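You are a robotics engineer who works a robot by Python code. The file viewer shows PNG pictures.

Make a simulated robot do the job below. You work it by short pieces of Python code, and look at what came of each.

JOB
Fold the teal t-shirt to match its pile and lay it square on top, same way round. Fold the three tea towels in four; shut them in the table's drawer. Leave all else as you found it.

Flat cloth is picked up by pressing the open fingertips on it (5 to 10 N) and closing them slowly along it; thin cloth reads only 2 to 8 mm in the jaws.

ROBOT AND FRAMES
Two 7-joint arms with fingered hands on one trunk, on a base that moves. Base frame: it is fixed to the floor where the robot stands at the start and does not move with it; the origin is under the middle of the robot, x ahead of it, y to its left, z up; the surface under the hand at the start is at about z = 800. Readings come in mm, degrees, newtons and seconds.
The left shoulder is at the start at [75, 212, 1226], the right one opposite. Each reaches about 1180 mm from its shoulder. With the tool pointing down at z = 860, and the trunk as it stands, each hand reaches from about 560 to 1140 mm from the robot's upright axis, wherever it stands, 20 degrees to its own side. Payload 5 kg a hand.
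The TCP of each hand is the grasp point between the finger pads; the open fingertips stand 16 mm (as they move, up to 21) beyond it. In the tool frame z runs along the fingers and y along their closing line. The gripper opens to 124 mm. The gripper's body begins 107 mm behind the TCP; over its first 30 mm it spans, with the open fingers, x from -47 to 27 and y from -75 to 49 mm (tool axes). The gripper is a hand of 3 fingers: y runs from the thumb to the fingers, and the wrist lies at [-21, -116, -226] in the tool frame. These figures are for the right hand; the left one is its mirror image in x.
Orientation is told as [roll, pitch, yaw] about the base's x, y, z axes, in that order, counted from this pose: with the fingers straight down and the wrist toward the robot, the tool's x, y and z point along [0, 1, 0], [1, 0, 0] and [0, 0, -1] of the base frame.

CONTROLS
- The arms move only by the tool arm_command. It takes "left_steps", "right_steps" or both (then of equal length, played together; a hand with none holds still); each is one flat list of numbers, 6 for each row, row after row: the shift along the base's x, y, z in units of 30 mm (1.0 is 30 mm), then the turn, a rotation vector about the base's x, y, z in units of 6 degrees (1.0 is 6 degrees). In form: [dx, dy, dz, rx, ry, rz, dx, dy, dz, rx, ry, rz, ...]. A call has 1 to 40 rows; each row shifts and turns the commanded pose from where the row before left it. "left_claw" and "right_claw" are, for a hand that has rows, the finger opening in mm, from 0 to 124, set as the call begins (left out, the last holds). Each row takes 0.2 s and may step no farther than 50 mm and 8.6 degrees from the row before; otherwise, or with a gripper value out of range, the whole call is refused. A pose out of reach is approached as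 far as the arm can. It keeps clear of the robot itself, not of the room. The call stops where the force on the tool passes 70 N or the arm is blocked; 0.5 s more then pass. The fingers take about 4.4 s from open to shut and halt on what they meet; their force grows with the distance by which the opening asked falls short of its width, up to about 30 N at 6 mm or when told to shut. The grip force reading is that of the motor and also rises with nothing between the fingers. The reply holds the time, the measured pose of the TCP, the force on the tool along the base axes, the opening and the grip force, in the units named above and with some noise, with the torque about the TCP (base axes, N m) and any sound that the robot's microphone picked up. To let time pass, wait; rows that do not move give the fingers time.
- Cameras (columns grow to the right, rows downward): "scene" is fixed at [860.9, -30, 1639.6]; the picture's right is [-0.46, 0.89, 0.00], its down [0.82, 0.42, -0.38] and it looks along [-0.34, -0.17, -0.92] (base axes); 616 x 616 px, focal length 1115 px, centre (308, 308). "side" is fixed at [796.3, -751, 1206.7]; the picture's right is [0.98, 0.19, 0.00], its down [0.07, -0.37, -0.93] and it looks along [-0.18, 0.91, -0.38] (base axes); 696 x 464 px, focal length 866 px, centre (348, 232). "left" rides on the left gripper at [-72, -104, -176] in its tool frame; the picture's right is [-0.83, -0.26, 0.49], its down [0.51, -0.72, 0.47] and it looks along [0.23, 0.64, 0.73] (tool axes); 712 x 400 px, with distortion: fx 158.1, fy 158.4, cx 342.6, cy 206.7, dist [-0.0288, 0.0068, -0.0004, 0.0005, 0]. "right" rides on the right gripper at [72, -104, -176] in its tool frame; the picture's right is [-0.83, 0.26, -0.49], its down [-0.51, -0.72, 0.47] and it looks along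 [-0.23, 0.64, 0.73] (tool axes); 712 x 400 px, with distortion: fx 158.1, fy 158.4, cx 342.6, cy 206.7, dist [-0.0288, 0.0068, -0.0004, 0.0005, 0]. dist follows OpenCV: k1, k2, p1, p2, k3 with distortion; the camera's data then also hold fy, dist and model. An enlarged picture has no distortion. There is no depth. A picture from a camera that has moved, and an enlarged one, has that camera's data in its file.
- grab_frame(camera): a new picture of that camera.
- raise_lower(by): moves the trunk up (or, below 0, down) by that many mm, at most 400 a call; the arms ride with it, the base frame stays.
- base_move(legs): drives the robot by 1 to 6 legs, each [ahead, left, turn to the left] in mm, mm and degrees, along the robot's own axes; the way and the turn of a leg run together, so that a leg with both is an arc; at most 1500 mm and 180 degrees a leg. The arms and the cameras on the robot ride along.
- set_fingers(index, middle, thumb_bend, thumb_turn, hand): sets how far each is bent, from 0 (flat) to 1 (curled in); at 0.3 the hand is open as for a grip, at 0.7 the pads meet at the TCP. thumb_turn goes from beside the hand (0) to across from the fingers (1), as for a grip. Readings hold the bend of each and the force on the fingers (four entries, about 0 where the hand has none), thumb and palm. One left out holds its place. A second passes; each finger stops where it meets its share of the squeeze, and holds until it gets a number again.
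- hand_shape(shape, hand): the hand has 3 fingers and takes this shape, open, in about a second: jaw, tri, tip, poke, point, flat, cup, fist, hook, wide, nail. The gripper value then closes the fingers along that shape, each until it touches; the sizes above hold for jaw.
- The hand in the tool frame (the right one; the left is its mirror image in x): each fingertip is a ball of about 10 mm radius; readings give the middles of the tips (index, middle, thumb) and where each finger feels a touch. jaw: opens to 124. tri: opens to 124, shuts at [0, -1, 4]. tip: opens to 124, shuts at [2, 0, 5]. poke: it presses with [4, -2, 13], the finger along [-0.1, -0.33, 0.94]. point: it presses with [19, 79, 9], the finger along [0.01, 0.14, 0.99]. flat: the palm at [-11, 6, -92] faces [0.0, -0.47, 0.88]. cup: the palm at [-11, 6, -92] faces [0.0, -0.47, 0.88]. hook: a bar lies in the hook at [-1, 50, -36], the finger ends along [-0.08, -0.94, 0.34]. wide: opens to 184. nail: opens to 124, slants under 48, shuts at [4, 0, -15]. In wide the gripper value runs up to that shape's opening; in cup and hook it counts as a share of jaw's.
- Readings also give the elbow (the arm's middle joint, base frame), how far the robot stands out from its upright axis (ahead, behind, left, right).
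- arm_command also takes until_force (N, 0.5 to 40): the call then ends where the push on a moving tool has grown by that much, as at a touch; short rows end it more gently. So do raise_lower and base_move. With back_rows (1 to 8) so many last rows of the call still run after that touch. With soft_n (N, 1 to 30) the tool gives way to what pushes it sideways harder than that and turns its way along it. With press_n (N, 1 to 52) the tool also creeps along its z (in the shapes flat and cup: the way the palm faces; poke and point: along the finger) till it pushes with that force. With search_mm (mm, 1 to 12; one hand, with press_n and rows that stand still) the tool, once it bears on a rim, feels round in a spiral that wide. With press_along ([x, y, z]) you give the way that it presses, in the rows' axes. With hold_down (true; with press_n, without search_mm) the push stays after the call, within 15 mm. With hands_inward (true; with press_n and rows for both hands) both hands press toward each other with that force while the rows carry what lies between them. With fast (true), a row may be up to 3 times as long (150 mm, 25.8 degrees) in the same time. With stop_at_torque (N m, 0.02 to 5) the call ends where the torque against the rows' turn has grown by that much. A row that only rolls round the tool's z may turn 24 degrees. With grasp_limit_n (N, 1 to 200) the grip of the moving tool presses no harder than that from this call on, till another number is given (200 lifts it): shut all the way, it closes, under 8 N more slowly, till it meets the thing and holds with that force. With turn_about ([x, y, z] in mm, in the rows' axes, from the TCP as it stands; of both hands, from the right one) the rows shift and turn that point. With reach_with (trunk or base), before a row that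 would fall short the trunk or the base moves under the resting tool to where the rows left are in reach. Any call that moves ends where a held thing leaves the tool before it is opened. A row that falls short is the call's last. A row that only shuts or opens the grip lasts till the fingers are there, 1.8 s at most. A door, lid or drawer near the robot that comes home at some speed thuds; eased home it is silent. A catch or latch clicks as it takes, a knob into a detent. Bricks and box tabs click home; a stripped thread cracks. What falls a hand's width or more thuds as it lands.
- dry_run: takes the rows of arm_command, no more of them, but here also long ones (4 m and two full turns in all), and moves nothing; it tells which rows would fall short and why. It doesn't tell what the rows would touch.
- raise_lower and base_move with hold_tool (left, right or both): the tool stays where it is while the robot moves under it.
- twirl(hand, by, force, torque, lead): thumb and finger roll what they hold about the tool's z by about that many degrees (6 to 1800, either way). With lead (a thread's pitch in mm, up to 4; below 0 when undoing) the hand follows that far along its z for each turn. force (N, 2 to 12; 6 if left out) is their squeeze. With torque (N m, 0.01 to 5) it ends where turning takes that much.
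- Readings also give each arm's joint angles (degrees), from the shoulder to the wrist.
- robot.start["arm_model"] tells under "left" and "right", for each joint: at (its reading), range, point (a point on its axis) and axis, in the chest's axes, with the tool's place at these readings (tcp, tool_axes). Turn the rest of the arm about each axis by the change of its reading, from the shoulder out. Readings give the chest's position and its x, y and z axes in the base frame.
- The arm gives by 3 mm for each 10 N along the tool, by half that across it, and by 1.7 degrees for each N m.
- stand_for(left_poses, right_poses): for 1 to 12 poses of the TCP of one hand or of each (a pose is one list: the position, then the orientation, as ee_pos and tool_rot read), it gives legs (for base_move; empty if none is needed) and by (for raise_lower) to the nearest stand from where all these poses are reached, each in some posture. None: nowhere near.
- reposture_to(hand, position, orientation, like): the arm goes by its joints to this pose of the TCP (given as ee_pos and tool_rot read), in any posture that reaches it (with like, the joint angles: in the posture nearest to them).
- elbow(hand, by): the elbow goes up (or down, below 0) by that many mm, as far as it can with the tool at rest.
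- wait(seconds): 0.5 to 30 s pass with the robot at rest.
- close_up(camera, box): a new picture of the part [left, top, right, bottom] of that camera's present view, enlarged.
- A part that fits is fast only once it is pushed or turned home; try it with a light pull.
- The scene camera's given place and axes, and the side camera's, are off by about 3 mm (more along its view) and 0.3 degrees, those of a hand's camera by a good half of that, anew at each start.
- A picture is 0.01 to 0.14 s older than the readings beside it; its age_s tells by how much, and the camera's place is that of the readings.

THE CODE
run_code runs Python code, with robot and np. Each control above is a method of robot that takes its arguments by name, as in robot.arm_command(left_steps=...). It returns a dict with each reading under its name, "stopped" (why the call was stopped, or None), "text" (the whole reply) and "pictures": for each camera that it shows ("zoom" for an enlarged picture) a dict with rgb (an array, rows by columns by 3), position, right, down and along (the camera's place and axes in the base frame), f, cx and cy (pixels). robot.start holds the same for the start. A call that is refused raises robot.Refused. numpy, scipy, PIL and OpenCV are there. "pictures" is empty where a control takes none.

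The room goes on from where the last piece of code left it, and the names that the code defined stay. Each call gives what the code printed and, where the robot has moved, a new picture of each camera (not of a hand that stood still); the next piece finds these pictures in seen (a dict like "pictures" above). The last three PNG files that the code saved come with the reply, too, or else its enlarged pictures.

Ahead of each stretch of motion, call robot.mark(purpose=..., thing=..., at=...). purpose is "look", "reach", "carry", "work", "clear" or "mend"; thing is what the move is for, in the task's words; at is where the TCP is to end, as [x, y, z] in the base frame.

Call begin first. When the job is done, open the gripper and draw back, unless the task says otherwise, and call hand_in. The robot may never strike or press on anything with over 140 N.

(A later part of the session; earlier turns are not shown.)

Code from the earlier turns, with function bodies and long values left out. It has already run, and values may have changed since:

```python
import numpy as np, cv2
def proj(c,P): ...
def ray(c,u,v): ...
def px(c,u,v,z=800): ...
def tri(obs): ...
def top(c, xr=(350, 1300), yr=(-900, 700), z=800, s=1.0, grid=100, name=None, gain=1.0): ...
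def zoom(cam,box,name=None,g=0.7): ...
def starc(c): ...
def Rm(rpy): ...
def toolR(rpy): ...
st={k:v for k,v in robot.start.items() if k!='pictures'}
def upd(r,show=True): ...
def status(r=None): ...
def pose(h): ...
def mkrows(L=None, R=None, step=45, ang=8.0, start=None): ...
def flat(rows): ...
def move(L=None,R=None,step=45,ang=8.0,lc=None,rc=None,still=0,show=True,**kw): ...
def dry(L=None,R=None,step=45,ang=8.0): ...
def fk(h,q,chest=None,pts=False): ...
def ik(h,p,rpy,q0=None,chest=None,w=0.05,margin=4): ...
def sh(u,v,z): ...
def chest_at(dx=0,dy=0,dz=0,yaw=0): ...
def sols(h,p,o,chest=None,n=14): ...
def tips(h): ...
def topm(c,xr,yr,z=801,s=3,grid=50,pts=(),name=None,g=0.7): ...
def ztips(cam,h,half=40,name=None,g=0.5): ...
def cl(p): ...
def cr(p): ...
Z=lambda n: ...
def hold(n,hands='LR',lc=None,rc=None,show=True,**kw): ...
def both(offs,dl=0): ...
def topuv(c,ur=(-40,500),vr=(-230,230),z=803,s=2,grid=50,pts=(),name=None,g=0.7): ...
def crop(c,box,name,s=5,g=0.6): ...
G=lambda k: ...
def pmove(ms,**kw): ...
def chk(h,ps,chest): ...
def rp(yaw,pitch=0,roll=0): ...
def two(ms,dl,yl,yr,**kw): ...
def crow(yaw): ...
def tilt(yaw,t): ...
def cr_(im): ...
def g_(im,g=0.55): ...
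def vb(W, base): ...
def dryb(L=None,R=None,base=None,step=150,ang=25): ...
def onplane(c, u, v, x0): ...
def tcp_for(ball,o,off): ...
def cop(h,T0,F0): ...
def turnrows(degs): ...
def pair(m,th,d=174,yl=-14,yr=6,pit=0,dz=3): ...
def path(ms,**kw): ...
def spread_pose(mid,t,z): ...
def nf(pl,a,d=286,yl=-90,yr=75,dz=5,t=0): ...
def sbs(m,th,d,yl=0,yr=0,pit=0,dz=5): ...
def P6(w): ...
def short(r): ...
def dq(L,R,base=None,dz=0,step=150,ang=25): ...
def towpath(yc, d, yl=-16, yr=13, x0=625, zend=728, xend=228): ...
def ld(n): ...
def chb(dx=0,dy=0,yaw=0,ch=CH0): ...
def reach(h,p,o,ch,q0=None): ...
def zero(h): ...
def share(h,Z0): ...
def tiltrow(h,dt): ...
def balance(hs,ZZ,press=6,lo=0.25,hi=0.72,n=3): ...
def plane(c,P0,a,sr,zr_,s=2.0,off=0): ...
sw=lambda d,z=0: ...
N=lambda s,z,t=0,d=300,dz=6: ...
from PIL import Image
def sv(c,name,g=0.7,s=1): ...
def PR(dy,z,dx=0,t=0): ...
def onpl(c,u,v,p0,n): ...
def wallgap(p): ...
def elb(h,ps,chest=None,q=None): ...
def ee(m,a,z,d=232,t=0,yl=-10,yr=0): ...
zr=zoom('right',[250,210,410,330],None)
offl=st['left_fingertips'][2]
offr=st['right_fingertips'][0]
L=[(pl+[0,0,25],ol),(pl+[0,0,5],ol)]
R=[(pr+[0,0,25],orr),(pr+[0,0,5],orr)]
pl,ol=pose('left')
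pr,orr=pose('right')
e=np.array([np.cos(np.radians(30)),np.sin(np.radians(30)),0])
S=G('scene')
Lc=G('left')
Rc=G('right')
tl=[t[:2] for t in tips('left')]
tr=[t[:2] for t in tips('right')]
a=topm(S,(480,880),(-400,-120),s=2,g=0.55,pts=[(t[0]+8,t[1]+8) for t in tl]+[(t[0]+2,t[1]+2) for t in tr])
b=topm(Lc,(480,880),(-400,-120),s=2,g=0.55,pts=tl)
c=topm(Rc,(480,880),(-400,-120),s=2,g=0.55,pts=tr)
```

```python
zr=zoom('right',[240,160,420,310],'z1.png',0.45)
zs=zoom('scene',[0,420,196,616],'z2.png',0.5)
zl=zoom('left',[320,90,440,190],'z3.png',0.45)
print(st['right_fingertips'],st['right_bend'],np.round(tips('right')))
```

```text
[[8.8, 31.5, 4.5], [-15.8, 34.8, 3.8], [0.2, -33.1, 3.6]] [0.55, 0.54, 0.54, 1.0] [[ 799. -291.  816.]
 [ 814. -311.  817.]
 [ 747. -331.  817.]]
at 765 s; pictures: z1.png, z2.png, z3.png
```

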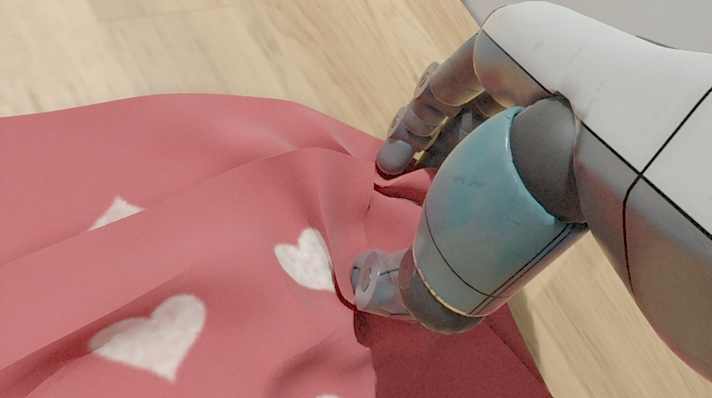

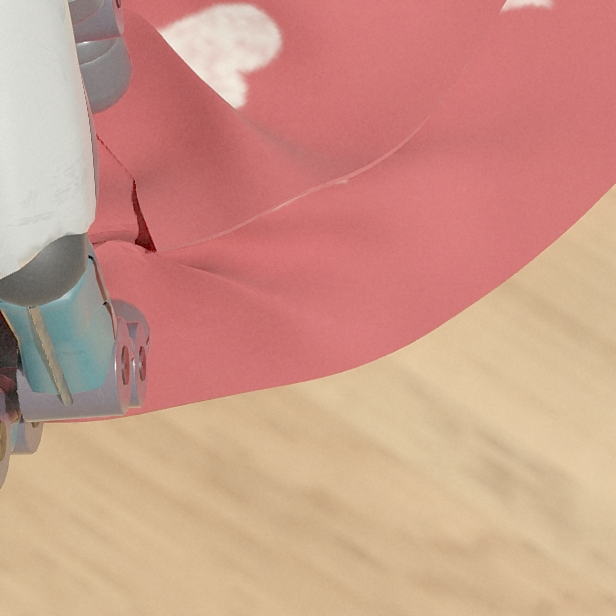

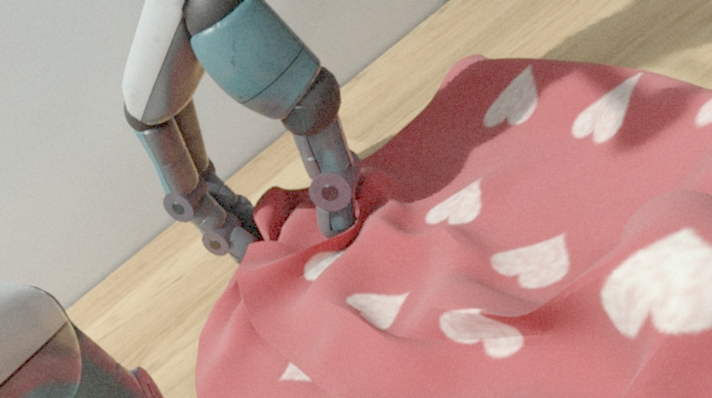

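```python
off=(np.array(st['right_fingertips'][0])+np.array(st['right_fingertips'][1]))/2
tr3=tips('right'); b=(tr3[0]+tr3[1])/2; print(b)
o1=tilt(30,14); o2=tilt(12,14)
R=[(tcp_for(b,o1,off),o1),(tcp_for([833,-279,b[2]],o2,off),o2)]
robot.mark(purpose='mend',thing='red tea towel',at=R[-1][0].round().tolist())
move(None,R,step=7,ang=7,rc=50,press_n=5,still=1)
print(st['right_fingertips'])
S=G('scene'); Lc=G('left'); Rc=G('right')
tl=[t[:2] for t in tips('left')]; tr=[t[:2] for t in tips('right')]
a=topm(S,(480,880),(-400,-120),s=2,g=0.55,pts=[(t[0]+8,t[1]+8) for t in tl]+[(t[0]+2,t[1]+2) for t in tr])
b=topm(Lc,(480,880),(-400,-120),s=2,g=0.55,pts=tl)
c=topm(Rc,(480,880),(-400,-120),s=2,g=0.55,pts=tr)
Image.fromarray(np.hstack([a,b,c])).save('lr.png')
zr=zoom('right',[240,160,420,310],'z1.png',0.45)
```

```text
[ 806.39029163 -300.95457641  816.79377218]
t 767.4 stopped: None
  L [572.8, -164.5, 822.4] [0.1, -12.0, -14.0] F [0.1, -0.5, 7.7] open 52.7 grip 0.0 ff [0.0, 0.0, 0.0, 0.0, 6.1, 0.0] q [66, 32, -59, 122, 9, -83, 58]
  R [800.8, -283.1, 828.7] [0.1, 13.5, 11.9] F [-2.8, -1.9, 9.4] open 50.5 grip 0.1 ff [0.1, 0.0, 0.1, 0.1, 0.0, 0.0] q [109, 27, -93, 69, 73, -60, 29]
  >> ["right joints allow a turn about the tool's z of: [110.0, -70.0]", 'stops so far: 1']
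[[7.5, 33.7, 6.0], [-16.4, 36.6, 5.3], [-0.4, -35.3, 2.5]]
at 767 s; pictures: scene, right, side, lr.png, z1.png
```

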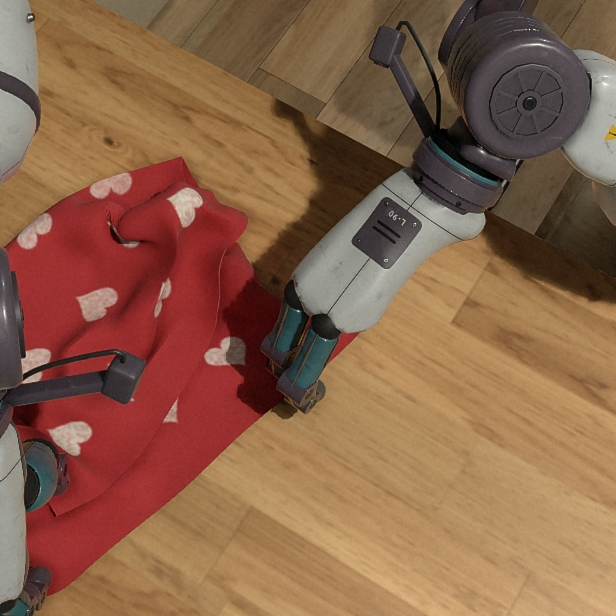

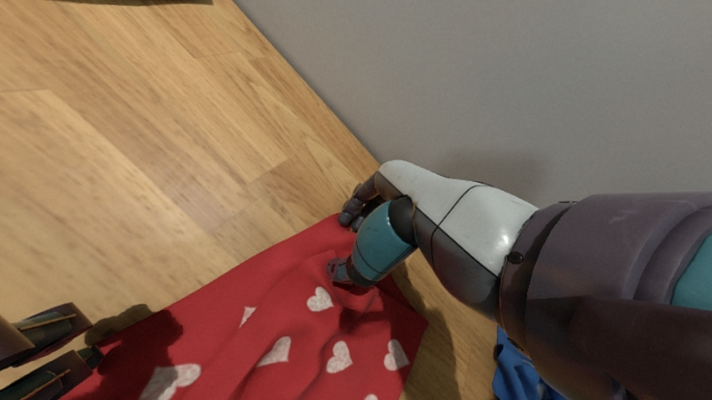

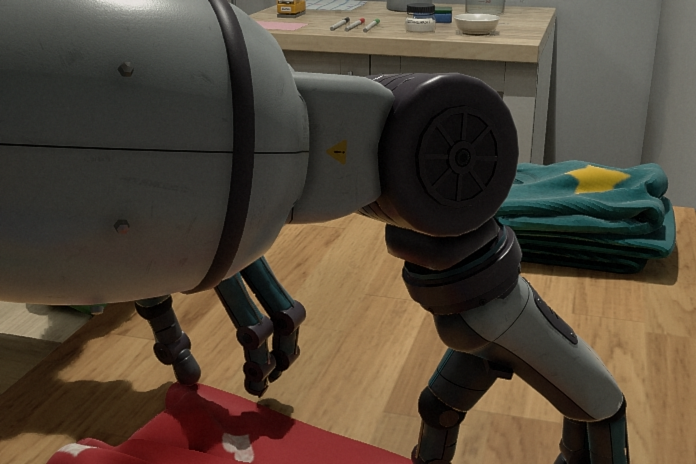

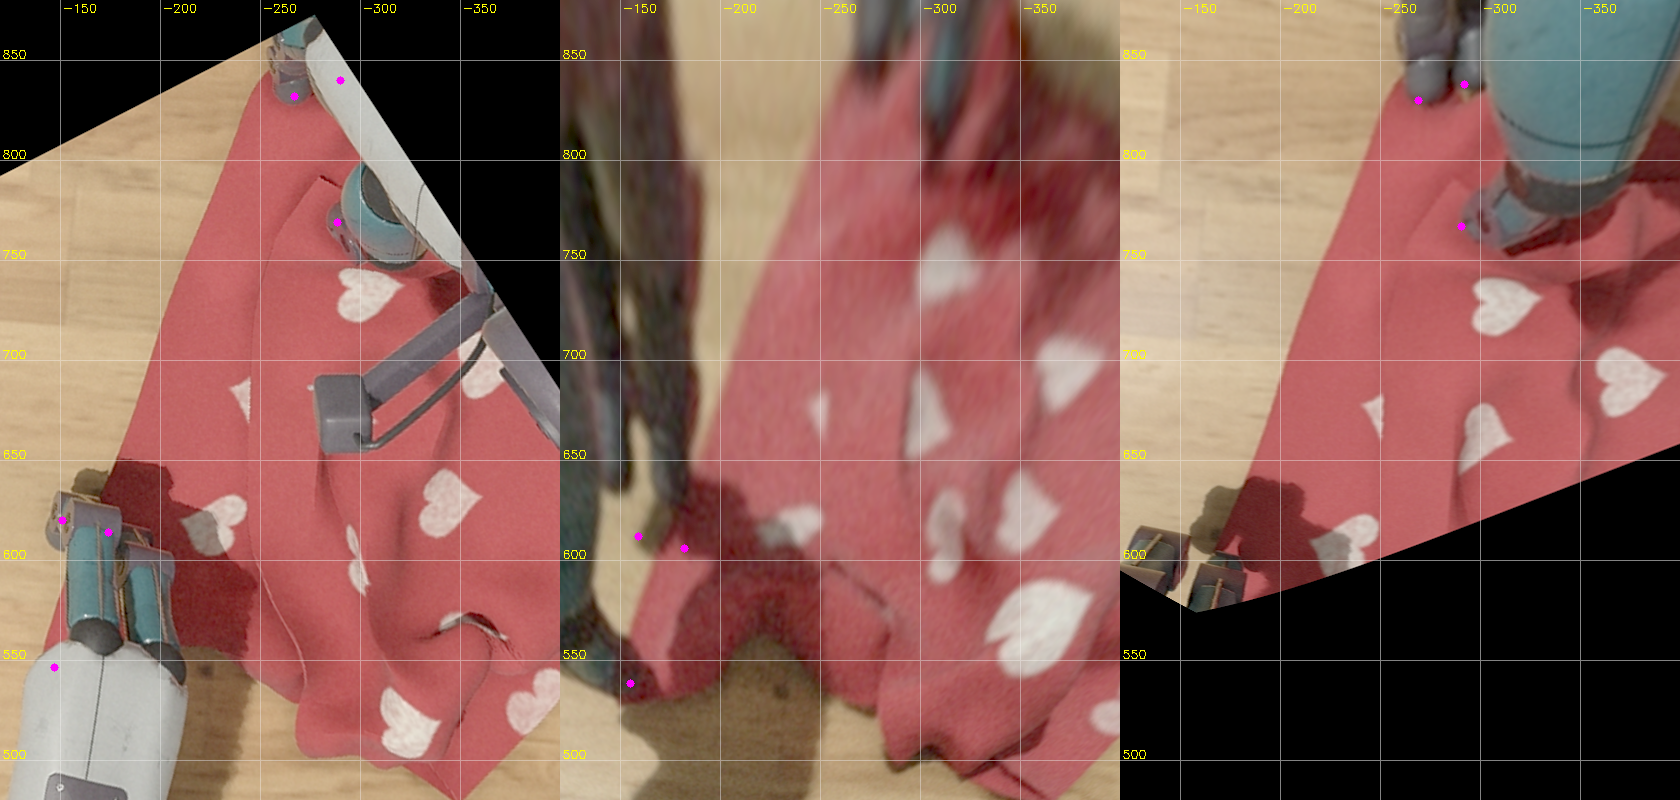

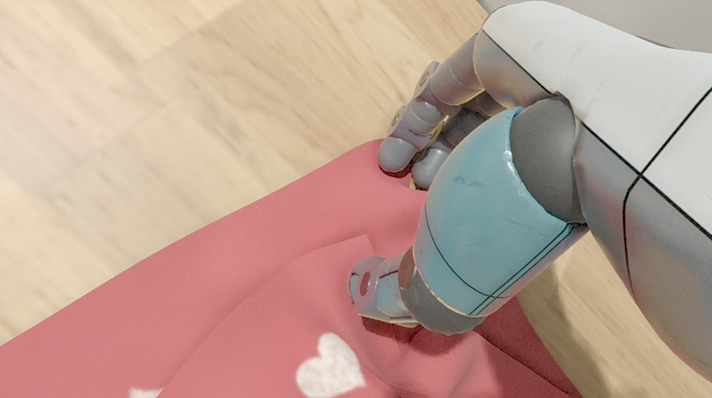

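```python
pl,ol=pose('left'); pr,orr=pose('right')
robot.mark(purpose='reach',thing='red tea towel',at=[574,-183,815])
L=[(pl+[0,0,16],ol),((574,-183,834),tilt(-21,-0.4)),((574,-183,820),tilt(-21,-0.4))]
R=[(pr+[0,0,18],orr),((795,-257,842),tilt(-23,-0.2)),((795,-257,826),tilt(-23,-0.2))]
print(dq(L,R))
move(L,R,step=20,ang=7,lc=52,rc=52,show=False)
hold(4,press_n=7)
S=G('scene'); Lc=G('left'); Rc=G('right')
tl=[t[:2] for t in tips('left')]; tr=[t[:2] for t in tips('right')]
a=topm(S,(480,880),(-400,-120),s=2,g=0.55,pts=[(t[0]+8,t[1]+8) for t in tl]+[(t[0]+2,t[1]+2) for t in tr])
b=topm(Lc,(480,880),(-400,-120),s=2,g=0.55,pts=tl)
c=topm(Rc,(480,880),(-400,-120),s=2,g=0.55,pts=tr)
Image.fromarray(np.hstack([a,b,c])).save('lr.png')
zr=zoom('right',[270,170,430,320],'z1.png',0.45)
zl=zoom('left',[290,170,450,320],'z2.png',0.45)
```

```text
['every row is in reach']
  >> ["left joints allow a turn about the tool's z of: [120.0, -40.0]", "right joints allow a turn about the tool's z of: [100.0, -140.0]", 'stops so far: 1']
t 771.0 stopped: None
  L [574.5, -182.9, 814.7] [-0.2, -0.3, -20.7] F [-0.5, 0.4, 7.2] open 51.3 grip 0.0 ff [0.0, 0.0, 0.0, 0.0, 0.1, 0.0] q [71, 30, -58, 116, 25, -85, 50]
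  R [795.3, -256.9, 820.5] [0.0, -0.2, -22.8] F [-0.2, -1.5, 6.3] open 52.4 grip 0.1 ff [1.9, 0.1, 0.1, 0.0, 0.0, 0.1] q [109, 26, -97, 82, 45, -70, 85]
  >> ['stops so far: 1']
at 771 s; pictures: scene, right, left, side, lr.png, z1.png, z2.png
```

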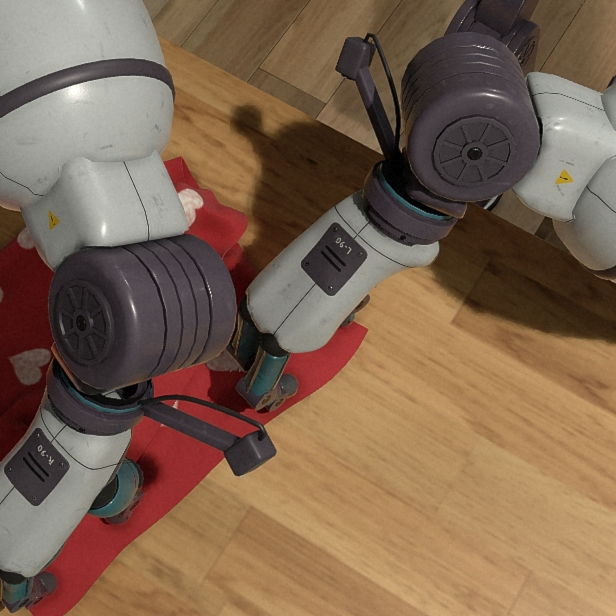

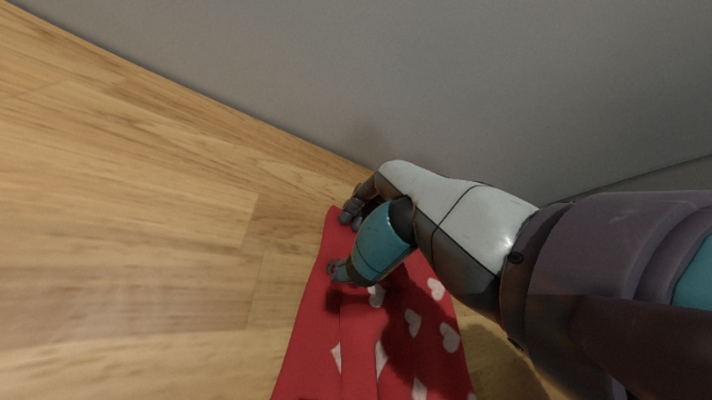

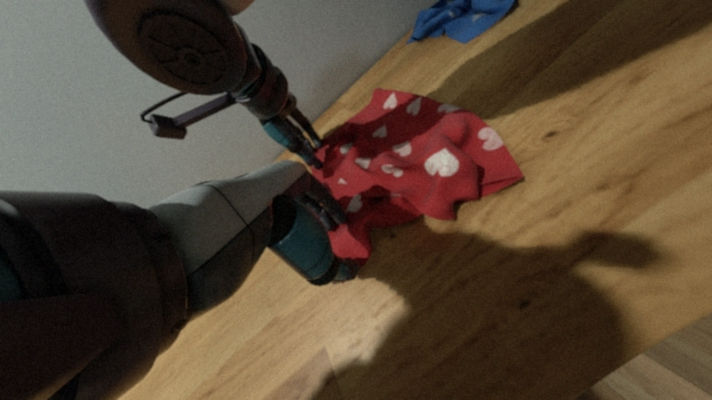

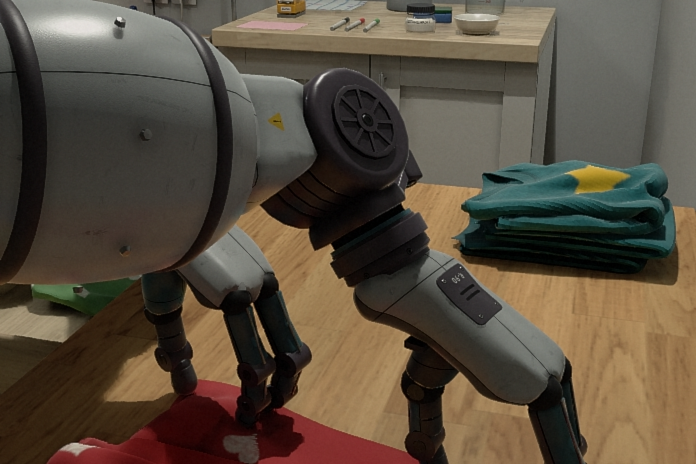

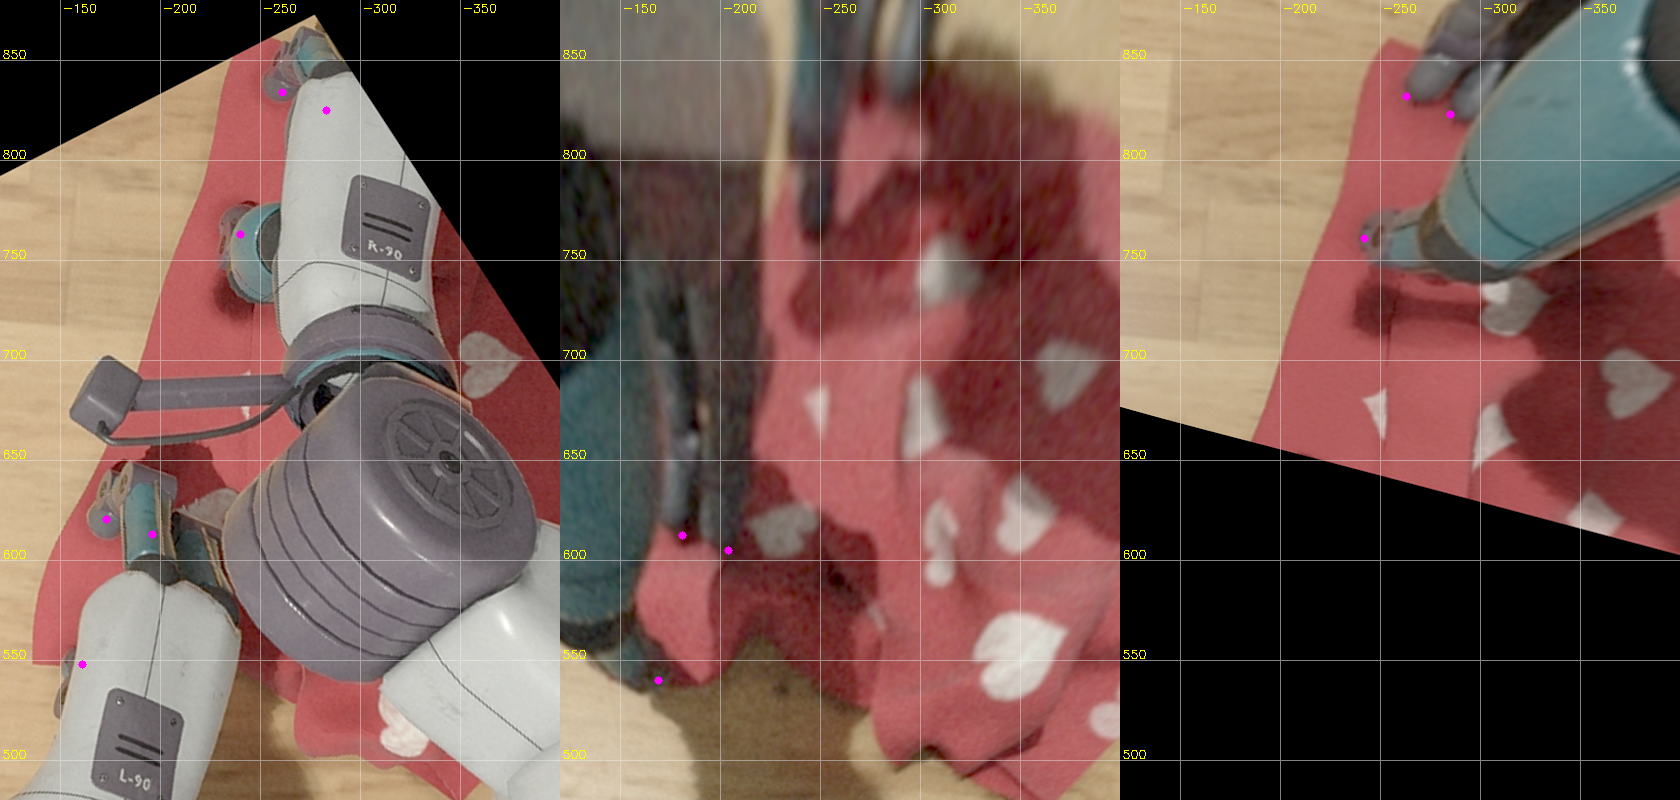

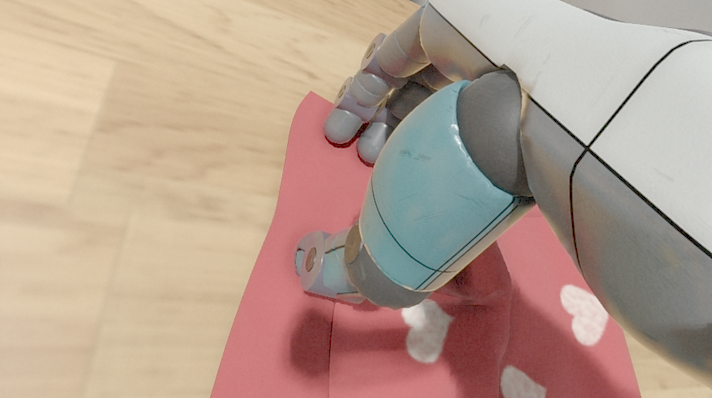

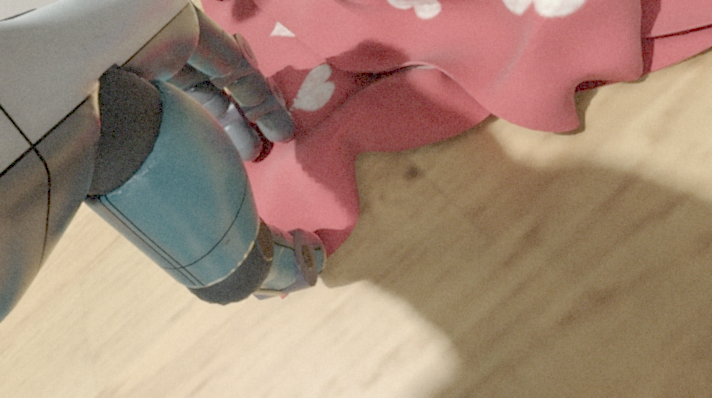

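```python
hold(9,lc=0,rc=0,press_n=7,grasp_limit_n=200)
print(st['left_fingertips'],st['right_fingertips'])
pl,ol=pose('left'); pr,orr=pose('right')
robot.mark(purpose='work',thing='red tea towel',at=[560,-80,1295])
move([(pl+[0,0,60],ol)],[(pr+[0,0,60],orr)],step=20)
print(st['left_fingertips'],st['right_fingertips'])
zr=zoom('right',[250,170,450,360],'z1.png',0.45)
zl=zoom('left',[290,100,490,320],'z2.png',0.45)
```

```text
t 775.9 stopped: None
  L [575.3, -184.7, 814.2] [-0.3, -1.1, -20.9] F [0.7, -2.8, 8.6] open 1.1 grip 29.7 ff [6.4, 0.0, 0.0, 0.1, 0.0, 0.0] q [70, 30, -58, 116, 24, -84, 50]
  R [794.0, -255.8, 818.9] [0.1, 0.3, -22.7] F [-4.8, 1.3, 6.3] open 0.0 grip 29.8 ff [0.0, 0.0, 0.1, 0.0, 0.1, 0.0] q [108, 26, -97, 81, 45, -70, 84]
  >> ['stops so far: 1']
[[-7.2, 13.3, 5.3], [14.9, 12.3, 3.4], [1.6, -3.1, 2.3]] [[7.5, -5.1, 1.9], [-13.6, -3.4, 2.0], [-0.2, -16.5, 3.3]]
t 777.0 stopped: None
  L [575.5, -182.8, 868.9] [-0.1, -0.7, -20.8] F [3.1, -1.8, 0.0] open 0.8 grip 30.0 ff [0.0, 0.0, 0.0, 0.1, 0.1, 0.1] q [74, 29, -56, 119, 28, -90, 49]
  R [793.8, -256.3, 874.0] [-0.1, 0.2, -22.7] F [-4.6, 0.5, -0.3] open 0.0 grip 30.5 ff [0.0, 0.1, 0.0, 0.0, 0.0, 0.0] q [112, 27, -95, 84, 48, -74, 83]
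  >> ["left joints allow a turn about the tool's z of: [120.0, -40.0]", "right joints allow a turn about the tool's z of: [110.0, -140.0]", 'stops so far: 1']
[[-7.2, 13.3, 5.3], [14.9, 12.3, 3.4], [1.6, -3.1, 2.3]] [[7.5, -5.1, 1.9], [-14.0, -2.0, 1.9], [-0.2, -16.5, 3.3]]
at 777 s; pictures: scene, right, left, side, z1.png, z2.png
```

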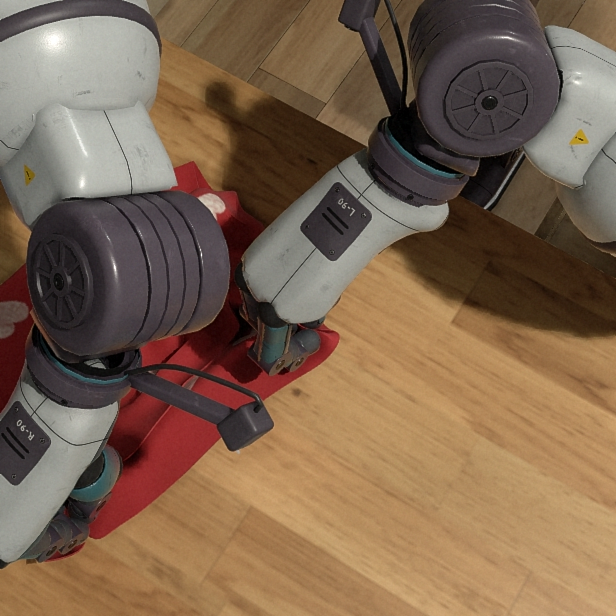

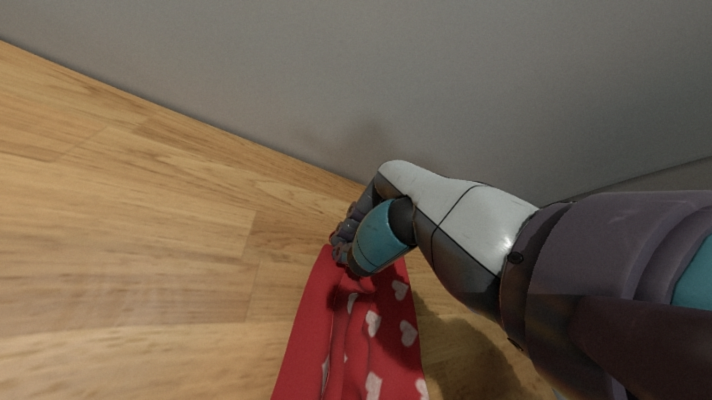

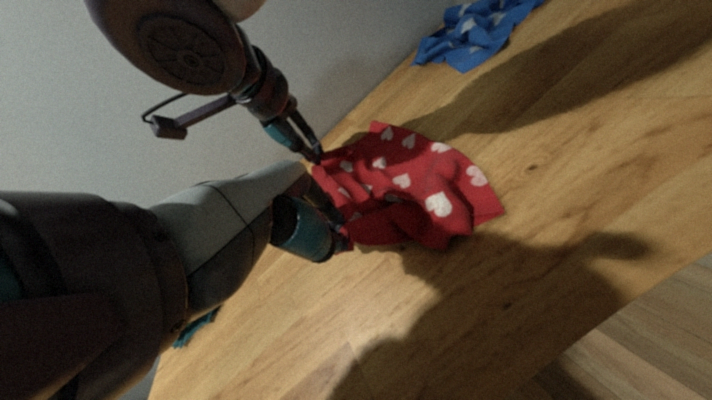

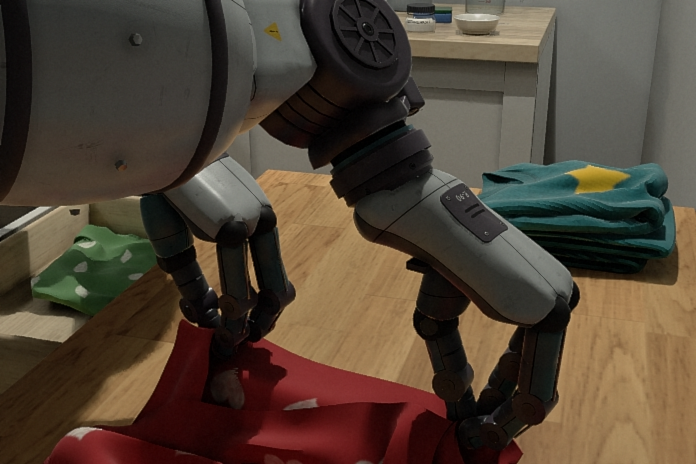

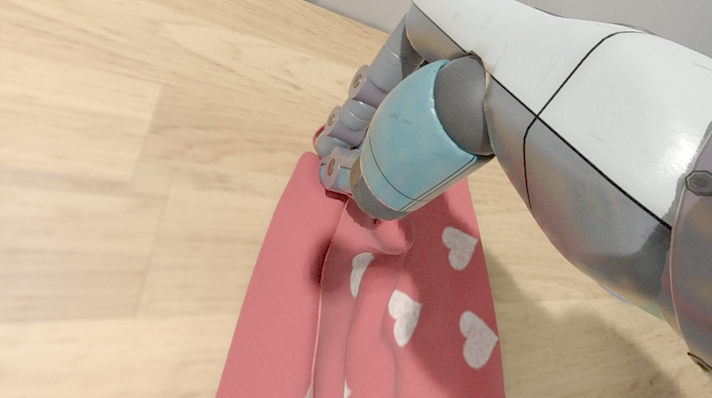

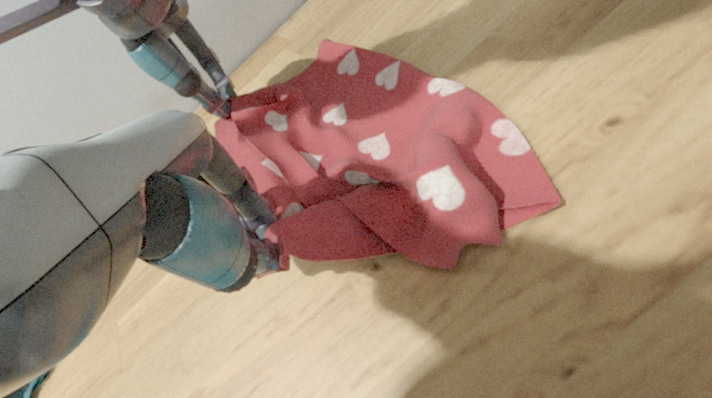

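```python
pl,ol=pose('left'); pr,orr=pose('right')
d=np.linalg.norm((pr-pl)[:2]); a0=np.degrees(np.arctan2(*(pr-pl)[[1,0]])); print(d,a0)
W=[ee((683,-212),-17,930,d=222,t=-2,yl=-3,yr=-3),ee((680,-190),-13,1060,d=222,t=-7,yl=-4,yr=2)]
print(dq([w[0] for w in W],[w[1] for w in W]))
move([w[0] for w in W],[w[1] for w in W],step=28,still=1)
print(st['left_fingertips'],st['right_fingertips'])
```

```text
230.3413553837 -18.607999799911394
['every row is in reach']
t 779.4 stopped: None
  L [571.7, -165.4, 1060.7] [0.2, -6.5, -17.3] F [0.1, 0.0, 0.4] open 0.8 grip 30.1 ff [0.1, 0.0, 0.0, 0.1, 0.0, 0.0] q [87, 27, -48, 126, 36, -105, 53]
  R [790.1, -215.9, 1065.8] [0.1, -6.8, -11.2] F [-1.1, -0.9, -0.3] open 0.0 grip 30.0 ff [0.0, 0.0, 0.0, 0.0, 0.0, 0.0] q [123, 29, -91, 92, 53, -77, 73]
  >> ["left joints allow a turn about the tool's z of: [110.0, -50.0]", "right joints allow a turn about the tool's z of: [140.0, -160.0]", 'stops so far: 1']
[[-7.2, 13.3, 5.3], [14.9, 12.3, 3.4], [1.6, -3.1, 2.3]] [[8.1, -4.1, 2.2], [-14.0, -2.0, 1.9], [0.3, -16.6, 3.4]]
at 780 s; pictures: scene, right, left, side
```

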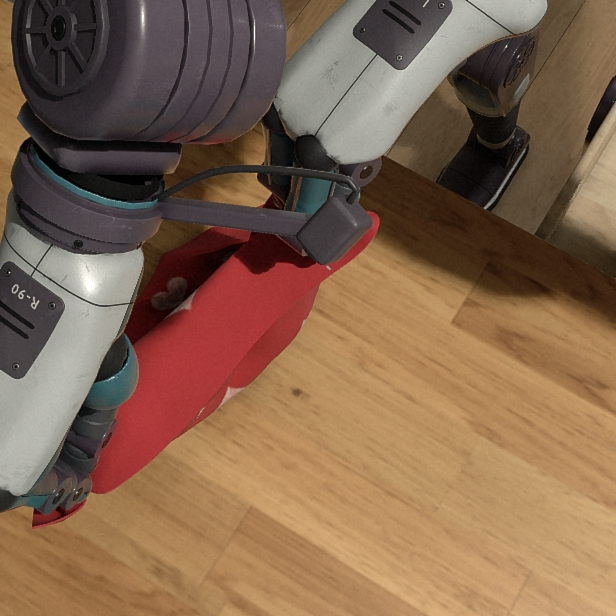

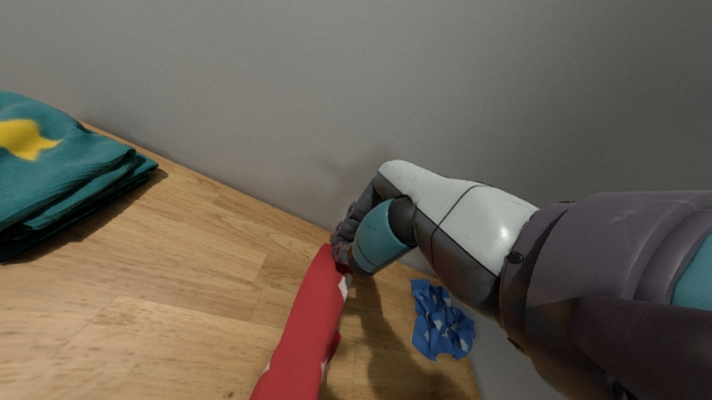

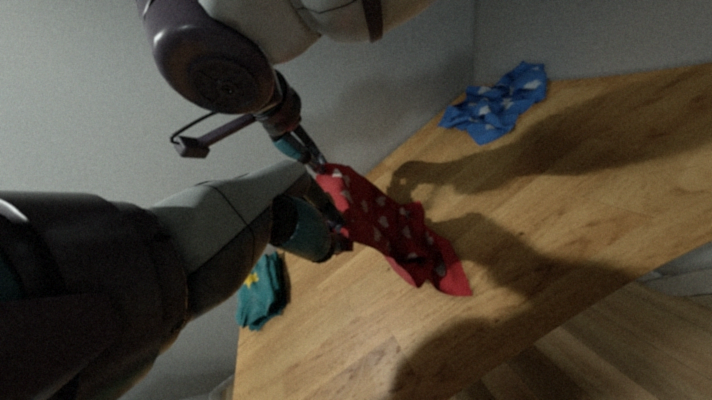

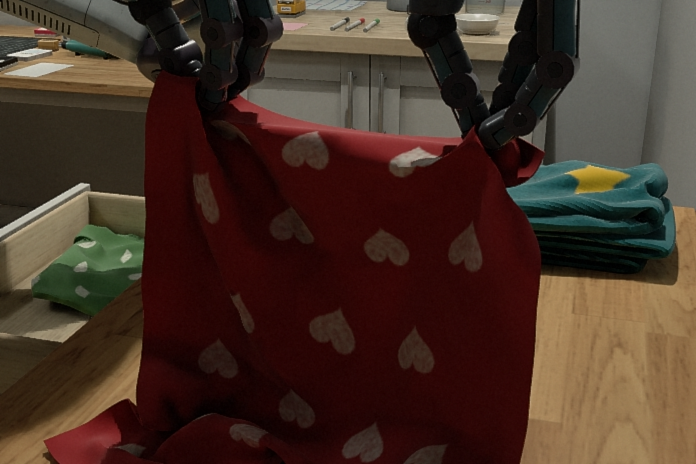

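```python
for t in (-15,-18,-21):
    W=[ee((680,-125),-9,1200,d=222,t=t*0.75,yl=-5,yr=6),ee((682,-60),-6,1315,d=222,t=t,yl=-6,yr=8)]
    W2=W+[ee((660,-310),-6,1060,d=222,t=-7,yl=-5,yr=5),ee((680,-100),-6,840,d=222,t=0,yl=-3,yr=0)]
    print(t,dq([w[0] for w in W2],[w[1] for w in W2],step=60,ang=10))
t=-18
W=[ee((680,-125),-9,1200,d=222,t=t*0.75,yl=-5,yr=6),ee((682,-60),-6,1315,d=222,t=t,yl=-6,yr=8)]
W2=W+[ee((660,-310),-6,1060,d=222,t=-7,yl=-5,yr=5),ee((680,-100),-6,840,d=222,t=0,yl=-3,yr=0)]
elb('right',[w[1] for w in W2]); elb('left',[w[0] for w in W2])
```

```text
-15 ['every row is in reach']
-18 ['every row is in reach']
-21 ['every row is in reach']
  [790.0, -142.0, 1206.0] [131, 24, -86, 90, 56, -77, 67] err 0.0 elbow [389.0, -524.0, 1325.0] gap 365 worst 364 wristgap 754
  [792.0, -72.0, 1320.0] [137, 16, -83, 83, 59, -77, 61] err 0.0 elbow [396.0, -466.0, 1379.0] gap 423 worst 421 wristgap 809
  [770.0, -322.0, 1066.0] [123, 42, -90, 97, 58, -66, 57] err 0.0 elbow [314.0, -652.0, 1252.0] gap 230 worst 230 wristgap 570
  [790.0, -112.0, 846.0] [109, 17, -95, 80, 47, -67, 75] err 0.0 elbow [415.0, -473.0, 1147.0] gap 418 worst 417 wristgap 793
  [570.0, -108.0, 1200.0] [96, 30, -39, 128, 43, -112, 52] err 0.0 elbow [430.0, 275.0, 1088.0] gap 1164 worst 501 wristgap 842
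  [572.0, -48.0, 1315.0] [108, 35, -35, 125, 52, -113, 52] err 0.0 elbow [429.0, 318.0, 1177.0] gap 1207 worst 531 wristgap 898
  [550.0, -298.0, 1060.0] [96, 13, -61, 118, 31, -111, 68] err 0.0 elbow [453.0, 136.0, 1055.0] gap 1028 worst 470 wristgap 640
  [570.0, -88.0, 840.0] [76, 42, -63, 123, 29, -87, 64] err 0.0 elbow [323.0, 364.0, 983.0] gap 1243 worst 512 wristgap 844
at 781 s; pictures: scene, side
```

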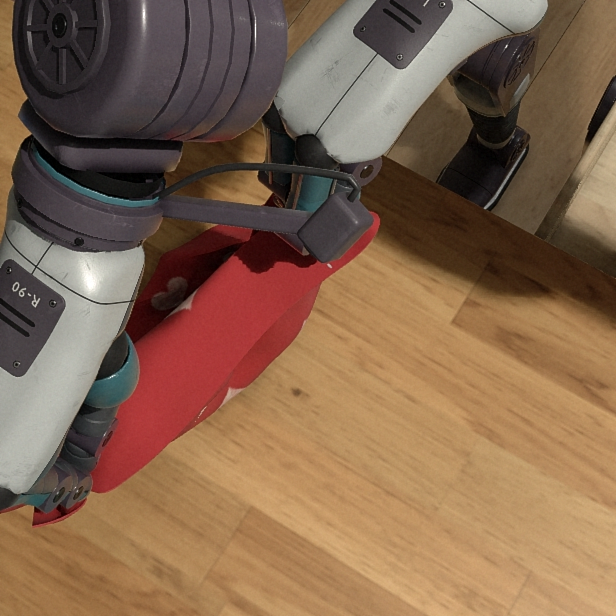

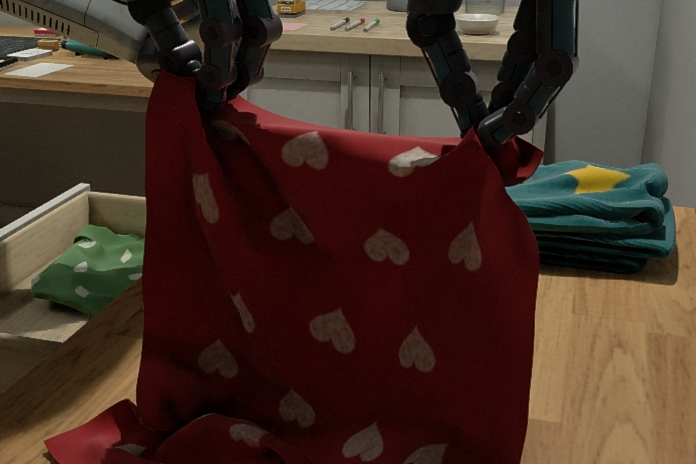

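```python
W=[ee((680,-125),-9,1200,d=222,t=-14,yl=-10,yr=6),ee((682,-60),-6,1315,d=222,t=-19,yl=-12,yr=8)]
move([w[0] for w in W],[w[1] for w in W],step=28,still=4)
print(st['left_fingertips'],st['right_fingertips'])
```

```text
t 784.7 stopped: None
  L [571.9, -48.3, 1314.7] [-0.1, -19.4, -17.8] F [1.1, 0.3, 0.3] open 0.8 grip 29.8 ff [0.1, 0.0, 0.0, 0.0, 0.0, 0.1] q [112, 43, -42, 126, 60, -100, 52]
  R [791.7, -70.8, 1321.5] [0.1, -19.5, 1.9] F [-2.0, -0.7, -0.2] open 0.0 grip 29.4 ff [0.0, 0.1, 0.0, 0.0, 0.0, 0.0] q [137, 17, -83, 84, 57, -76, 63]
  >> ["left joints allow a turn about the tool's z of: [140.0, -70.0]", "right joints allow a turn about the tool's z of: [40.0, -120.0]", 'stops so far: 1']
[[-7.2, 13.3, 5.3], [14.9, 12.3, 3.4], [1.6, -3.1, 2.3]] [[8.1, -4.1, 2.2], [-14.1, -1.9, 3.8], [-0.7, -15.2, 1.9]]
at 785 s; pictures: scene, right, left, side
```

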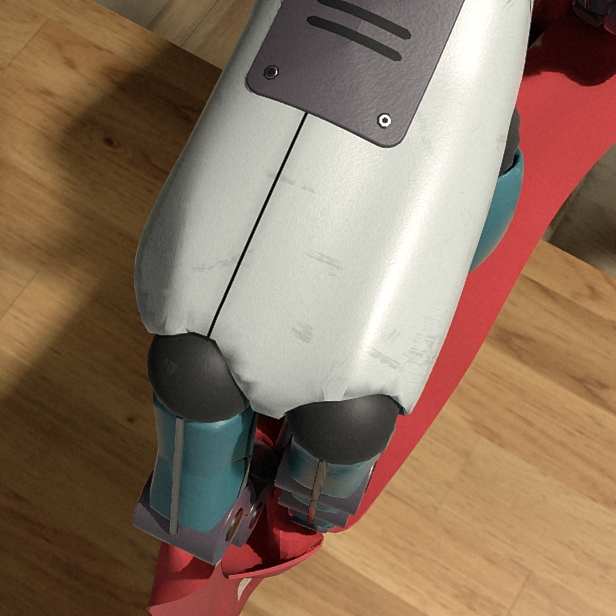

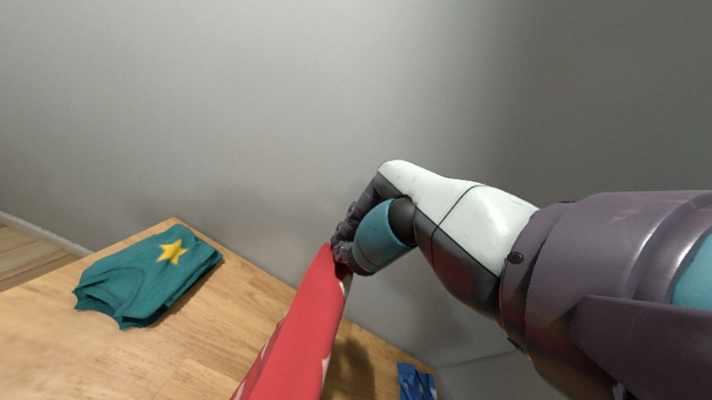

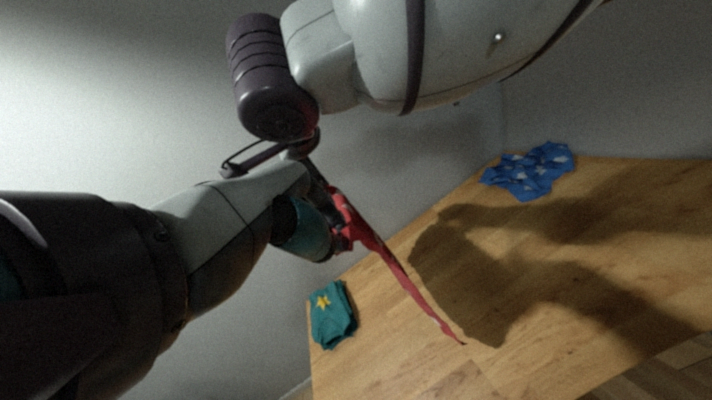

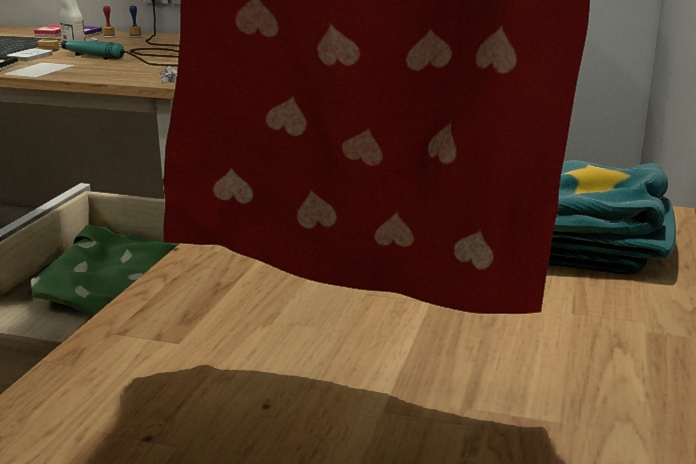

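```python
D=G('side'); Lc=G('left')
pl=np.array(st['left_ee_pos']); pr=np.array(st['right_ee_pos'])
n=np.cross(pr-pl,[0,0,1]); n/=np.linalg.norm(n)
for uv in [(165,242),(215,245),(330,287),(400,293),(470,313),(541,312),(180,0),(590,0),(233,187),(316,210),(394,230),(474,251),(257,18),(338,46),(428,51),(496,50)]:
    print(uv,onpl(D,*uv,pl,n))
print(tri([(D,165,242),(Lc,466,344)]))
zl=zoom('left',[300,170,500,370],'z2.png',0.45)
zs=zoom('scene',[100,380,400,616],'z1.png',0.55)
```

```text
(165, 242) [478.6 -38.7 884.6]
(215, 245) [530.6 -44.1 888. ]
(330, 287) [643.  -55.6 860.4]
(400, 293) [708.2 -62.3 863.8]
(470, 313) [771.1 -68.7 853.4]
(541, 312) [831.1 -74.8 863.6]
(180, 0) [ 512.6  -42.2 1110.6]
(590, 0) [ 844.8  -76.2 1123.1]
(233, 187) [552.1 -46.3 947.6]
(316, 210) [630.6 -54.3 934.2]
(394, 230) [701.5 -61.6 923.6]
(474, 251) [771.4 -68.7 912.7]
(257, 18) [ 581.7  -49.3 1098.7]
(338, 46) [ 651.6  -56.5 1079.3]
(428, 51) [ 725.8  -64.1 1079.3]
(496, 50) [ 778.9  -69.5 1083. ]
(array([506.1, -96.8, 911.4]), [1.5, 1.5])
at 786 s; pictures: z2.png, z1.png
```

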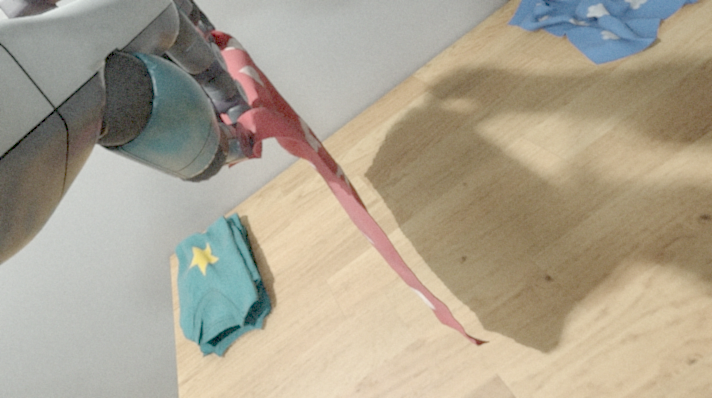

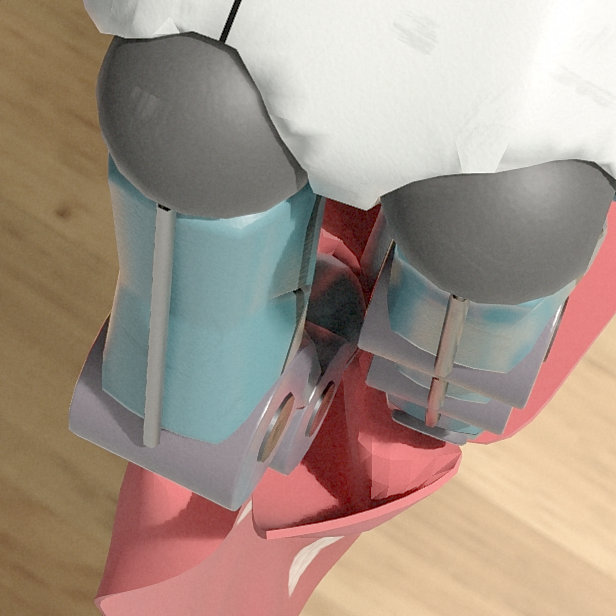

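```python
def E2(y,z,t,dzr=18,a=-6,yl=-10,yr=5,d=221,x0=680):
    l,r=ee((x0+0.1*(y+60),y),a,z,d=d,t=t,yl=yl,yr=yr)
    return l,(r[0]+[0,0,dzr],r[1])
W=[E2(-68,1262,-17,yl=-12,yr=8),E2(-165,1210,-14),E2(-385,1012,-6,yl=-8,yr=3)]
print(dq([w[0] for w in W],[w[1] for w in W],step=60,ang=10)); elb('right',[w[1] for w in W])
robot.mark(purpose='work',thing='red tea towel',at=W[-1][0][0].round().tolist())
move([w[0] for w in W],[w[1] for w in W],step=22,still=2)
print(wallgap(st['right_elbow']))
S=G('scene'); Lc=G('left'); Rc=G('right')
a=topm(S,(440,880),(-460,-20),s=1.8,g=0.55)
c=topm(Rc,(440,880),(-460,-20),s=1.8,g=0.55)
Image.fromarray(np.hstack([a,c])).save('lr.png')
```

```text
['every row is in reach']
  [789.0, -80.0, 1286.0] [135, 18, -83, 85, 58, -76, 63] err 0.0 elbow [397.0, -479.0, 1361.0] gap 410 worst 409 wristgap 801
  [779.0, -177.0, 1234.0] [132, 28, -85, 92, 58, -76, 63] err 0.0 elbow [371.0, -555.0, 1332.0] gap 332 worst 331 wristgap 713
  [757.0, -397.0, 1036.0] [121, 49, -90, 98, 58, -63, 55] err 0.0 elbow [274.0, -690.0, 1237.0] gap 189 worst 189 wristgap 499
t 791.4 stopped: None
  L [536.7, -374.1, 1012.6] [0.1, -6.0, -14.1] F [-0.8, 0.2, 0.3] open 0.8 grip 29.4 ff [0.0, 0.0, 0.0, 0.0, 0.0, 0.1] q [106, 10, -78, 111, 38, -100, 80]
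  R [757.0, -396.2, 1035.6] [-0.2, -6.0, -3.2] F [-0.9, -1.0, -0.3] open 0.0 grip 30.1 ff [0.0, 0.0, 0.0, 0.1, 0.0, 0.1] q [120, 49, -89, 98, 57, -64, 55]
  >> ["left joints allow a turn about the tool's z of: [100.0, -30.0]", "right joints allow a turn about the tool's z of: [140.0, -190.0]", 'stops so far: 1']
189.15880449000002
at 792 s; pictures: scene, right, left, side, lr.png
```

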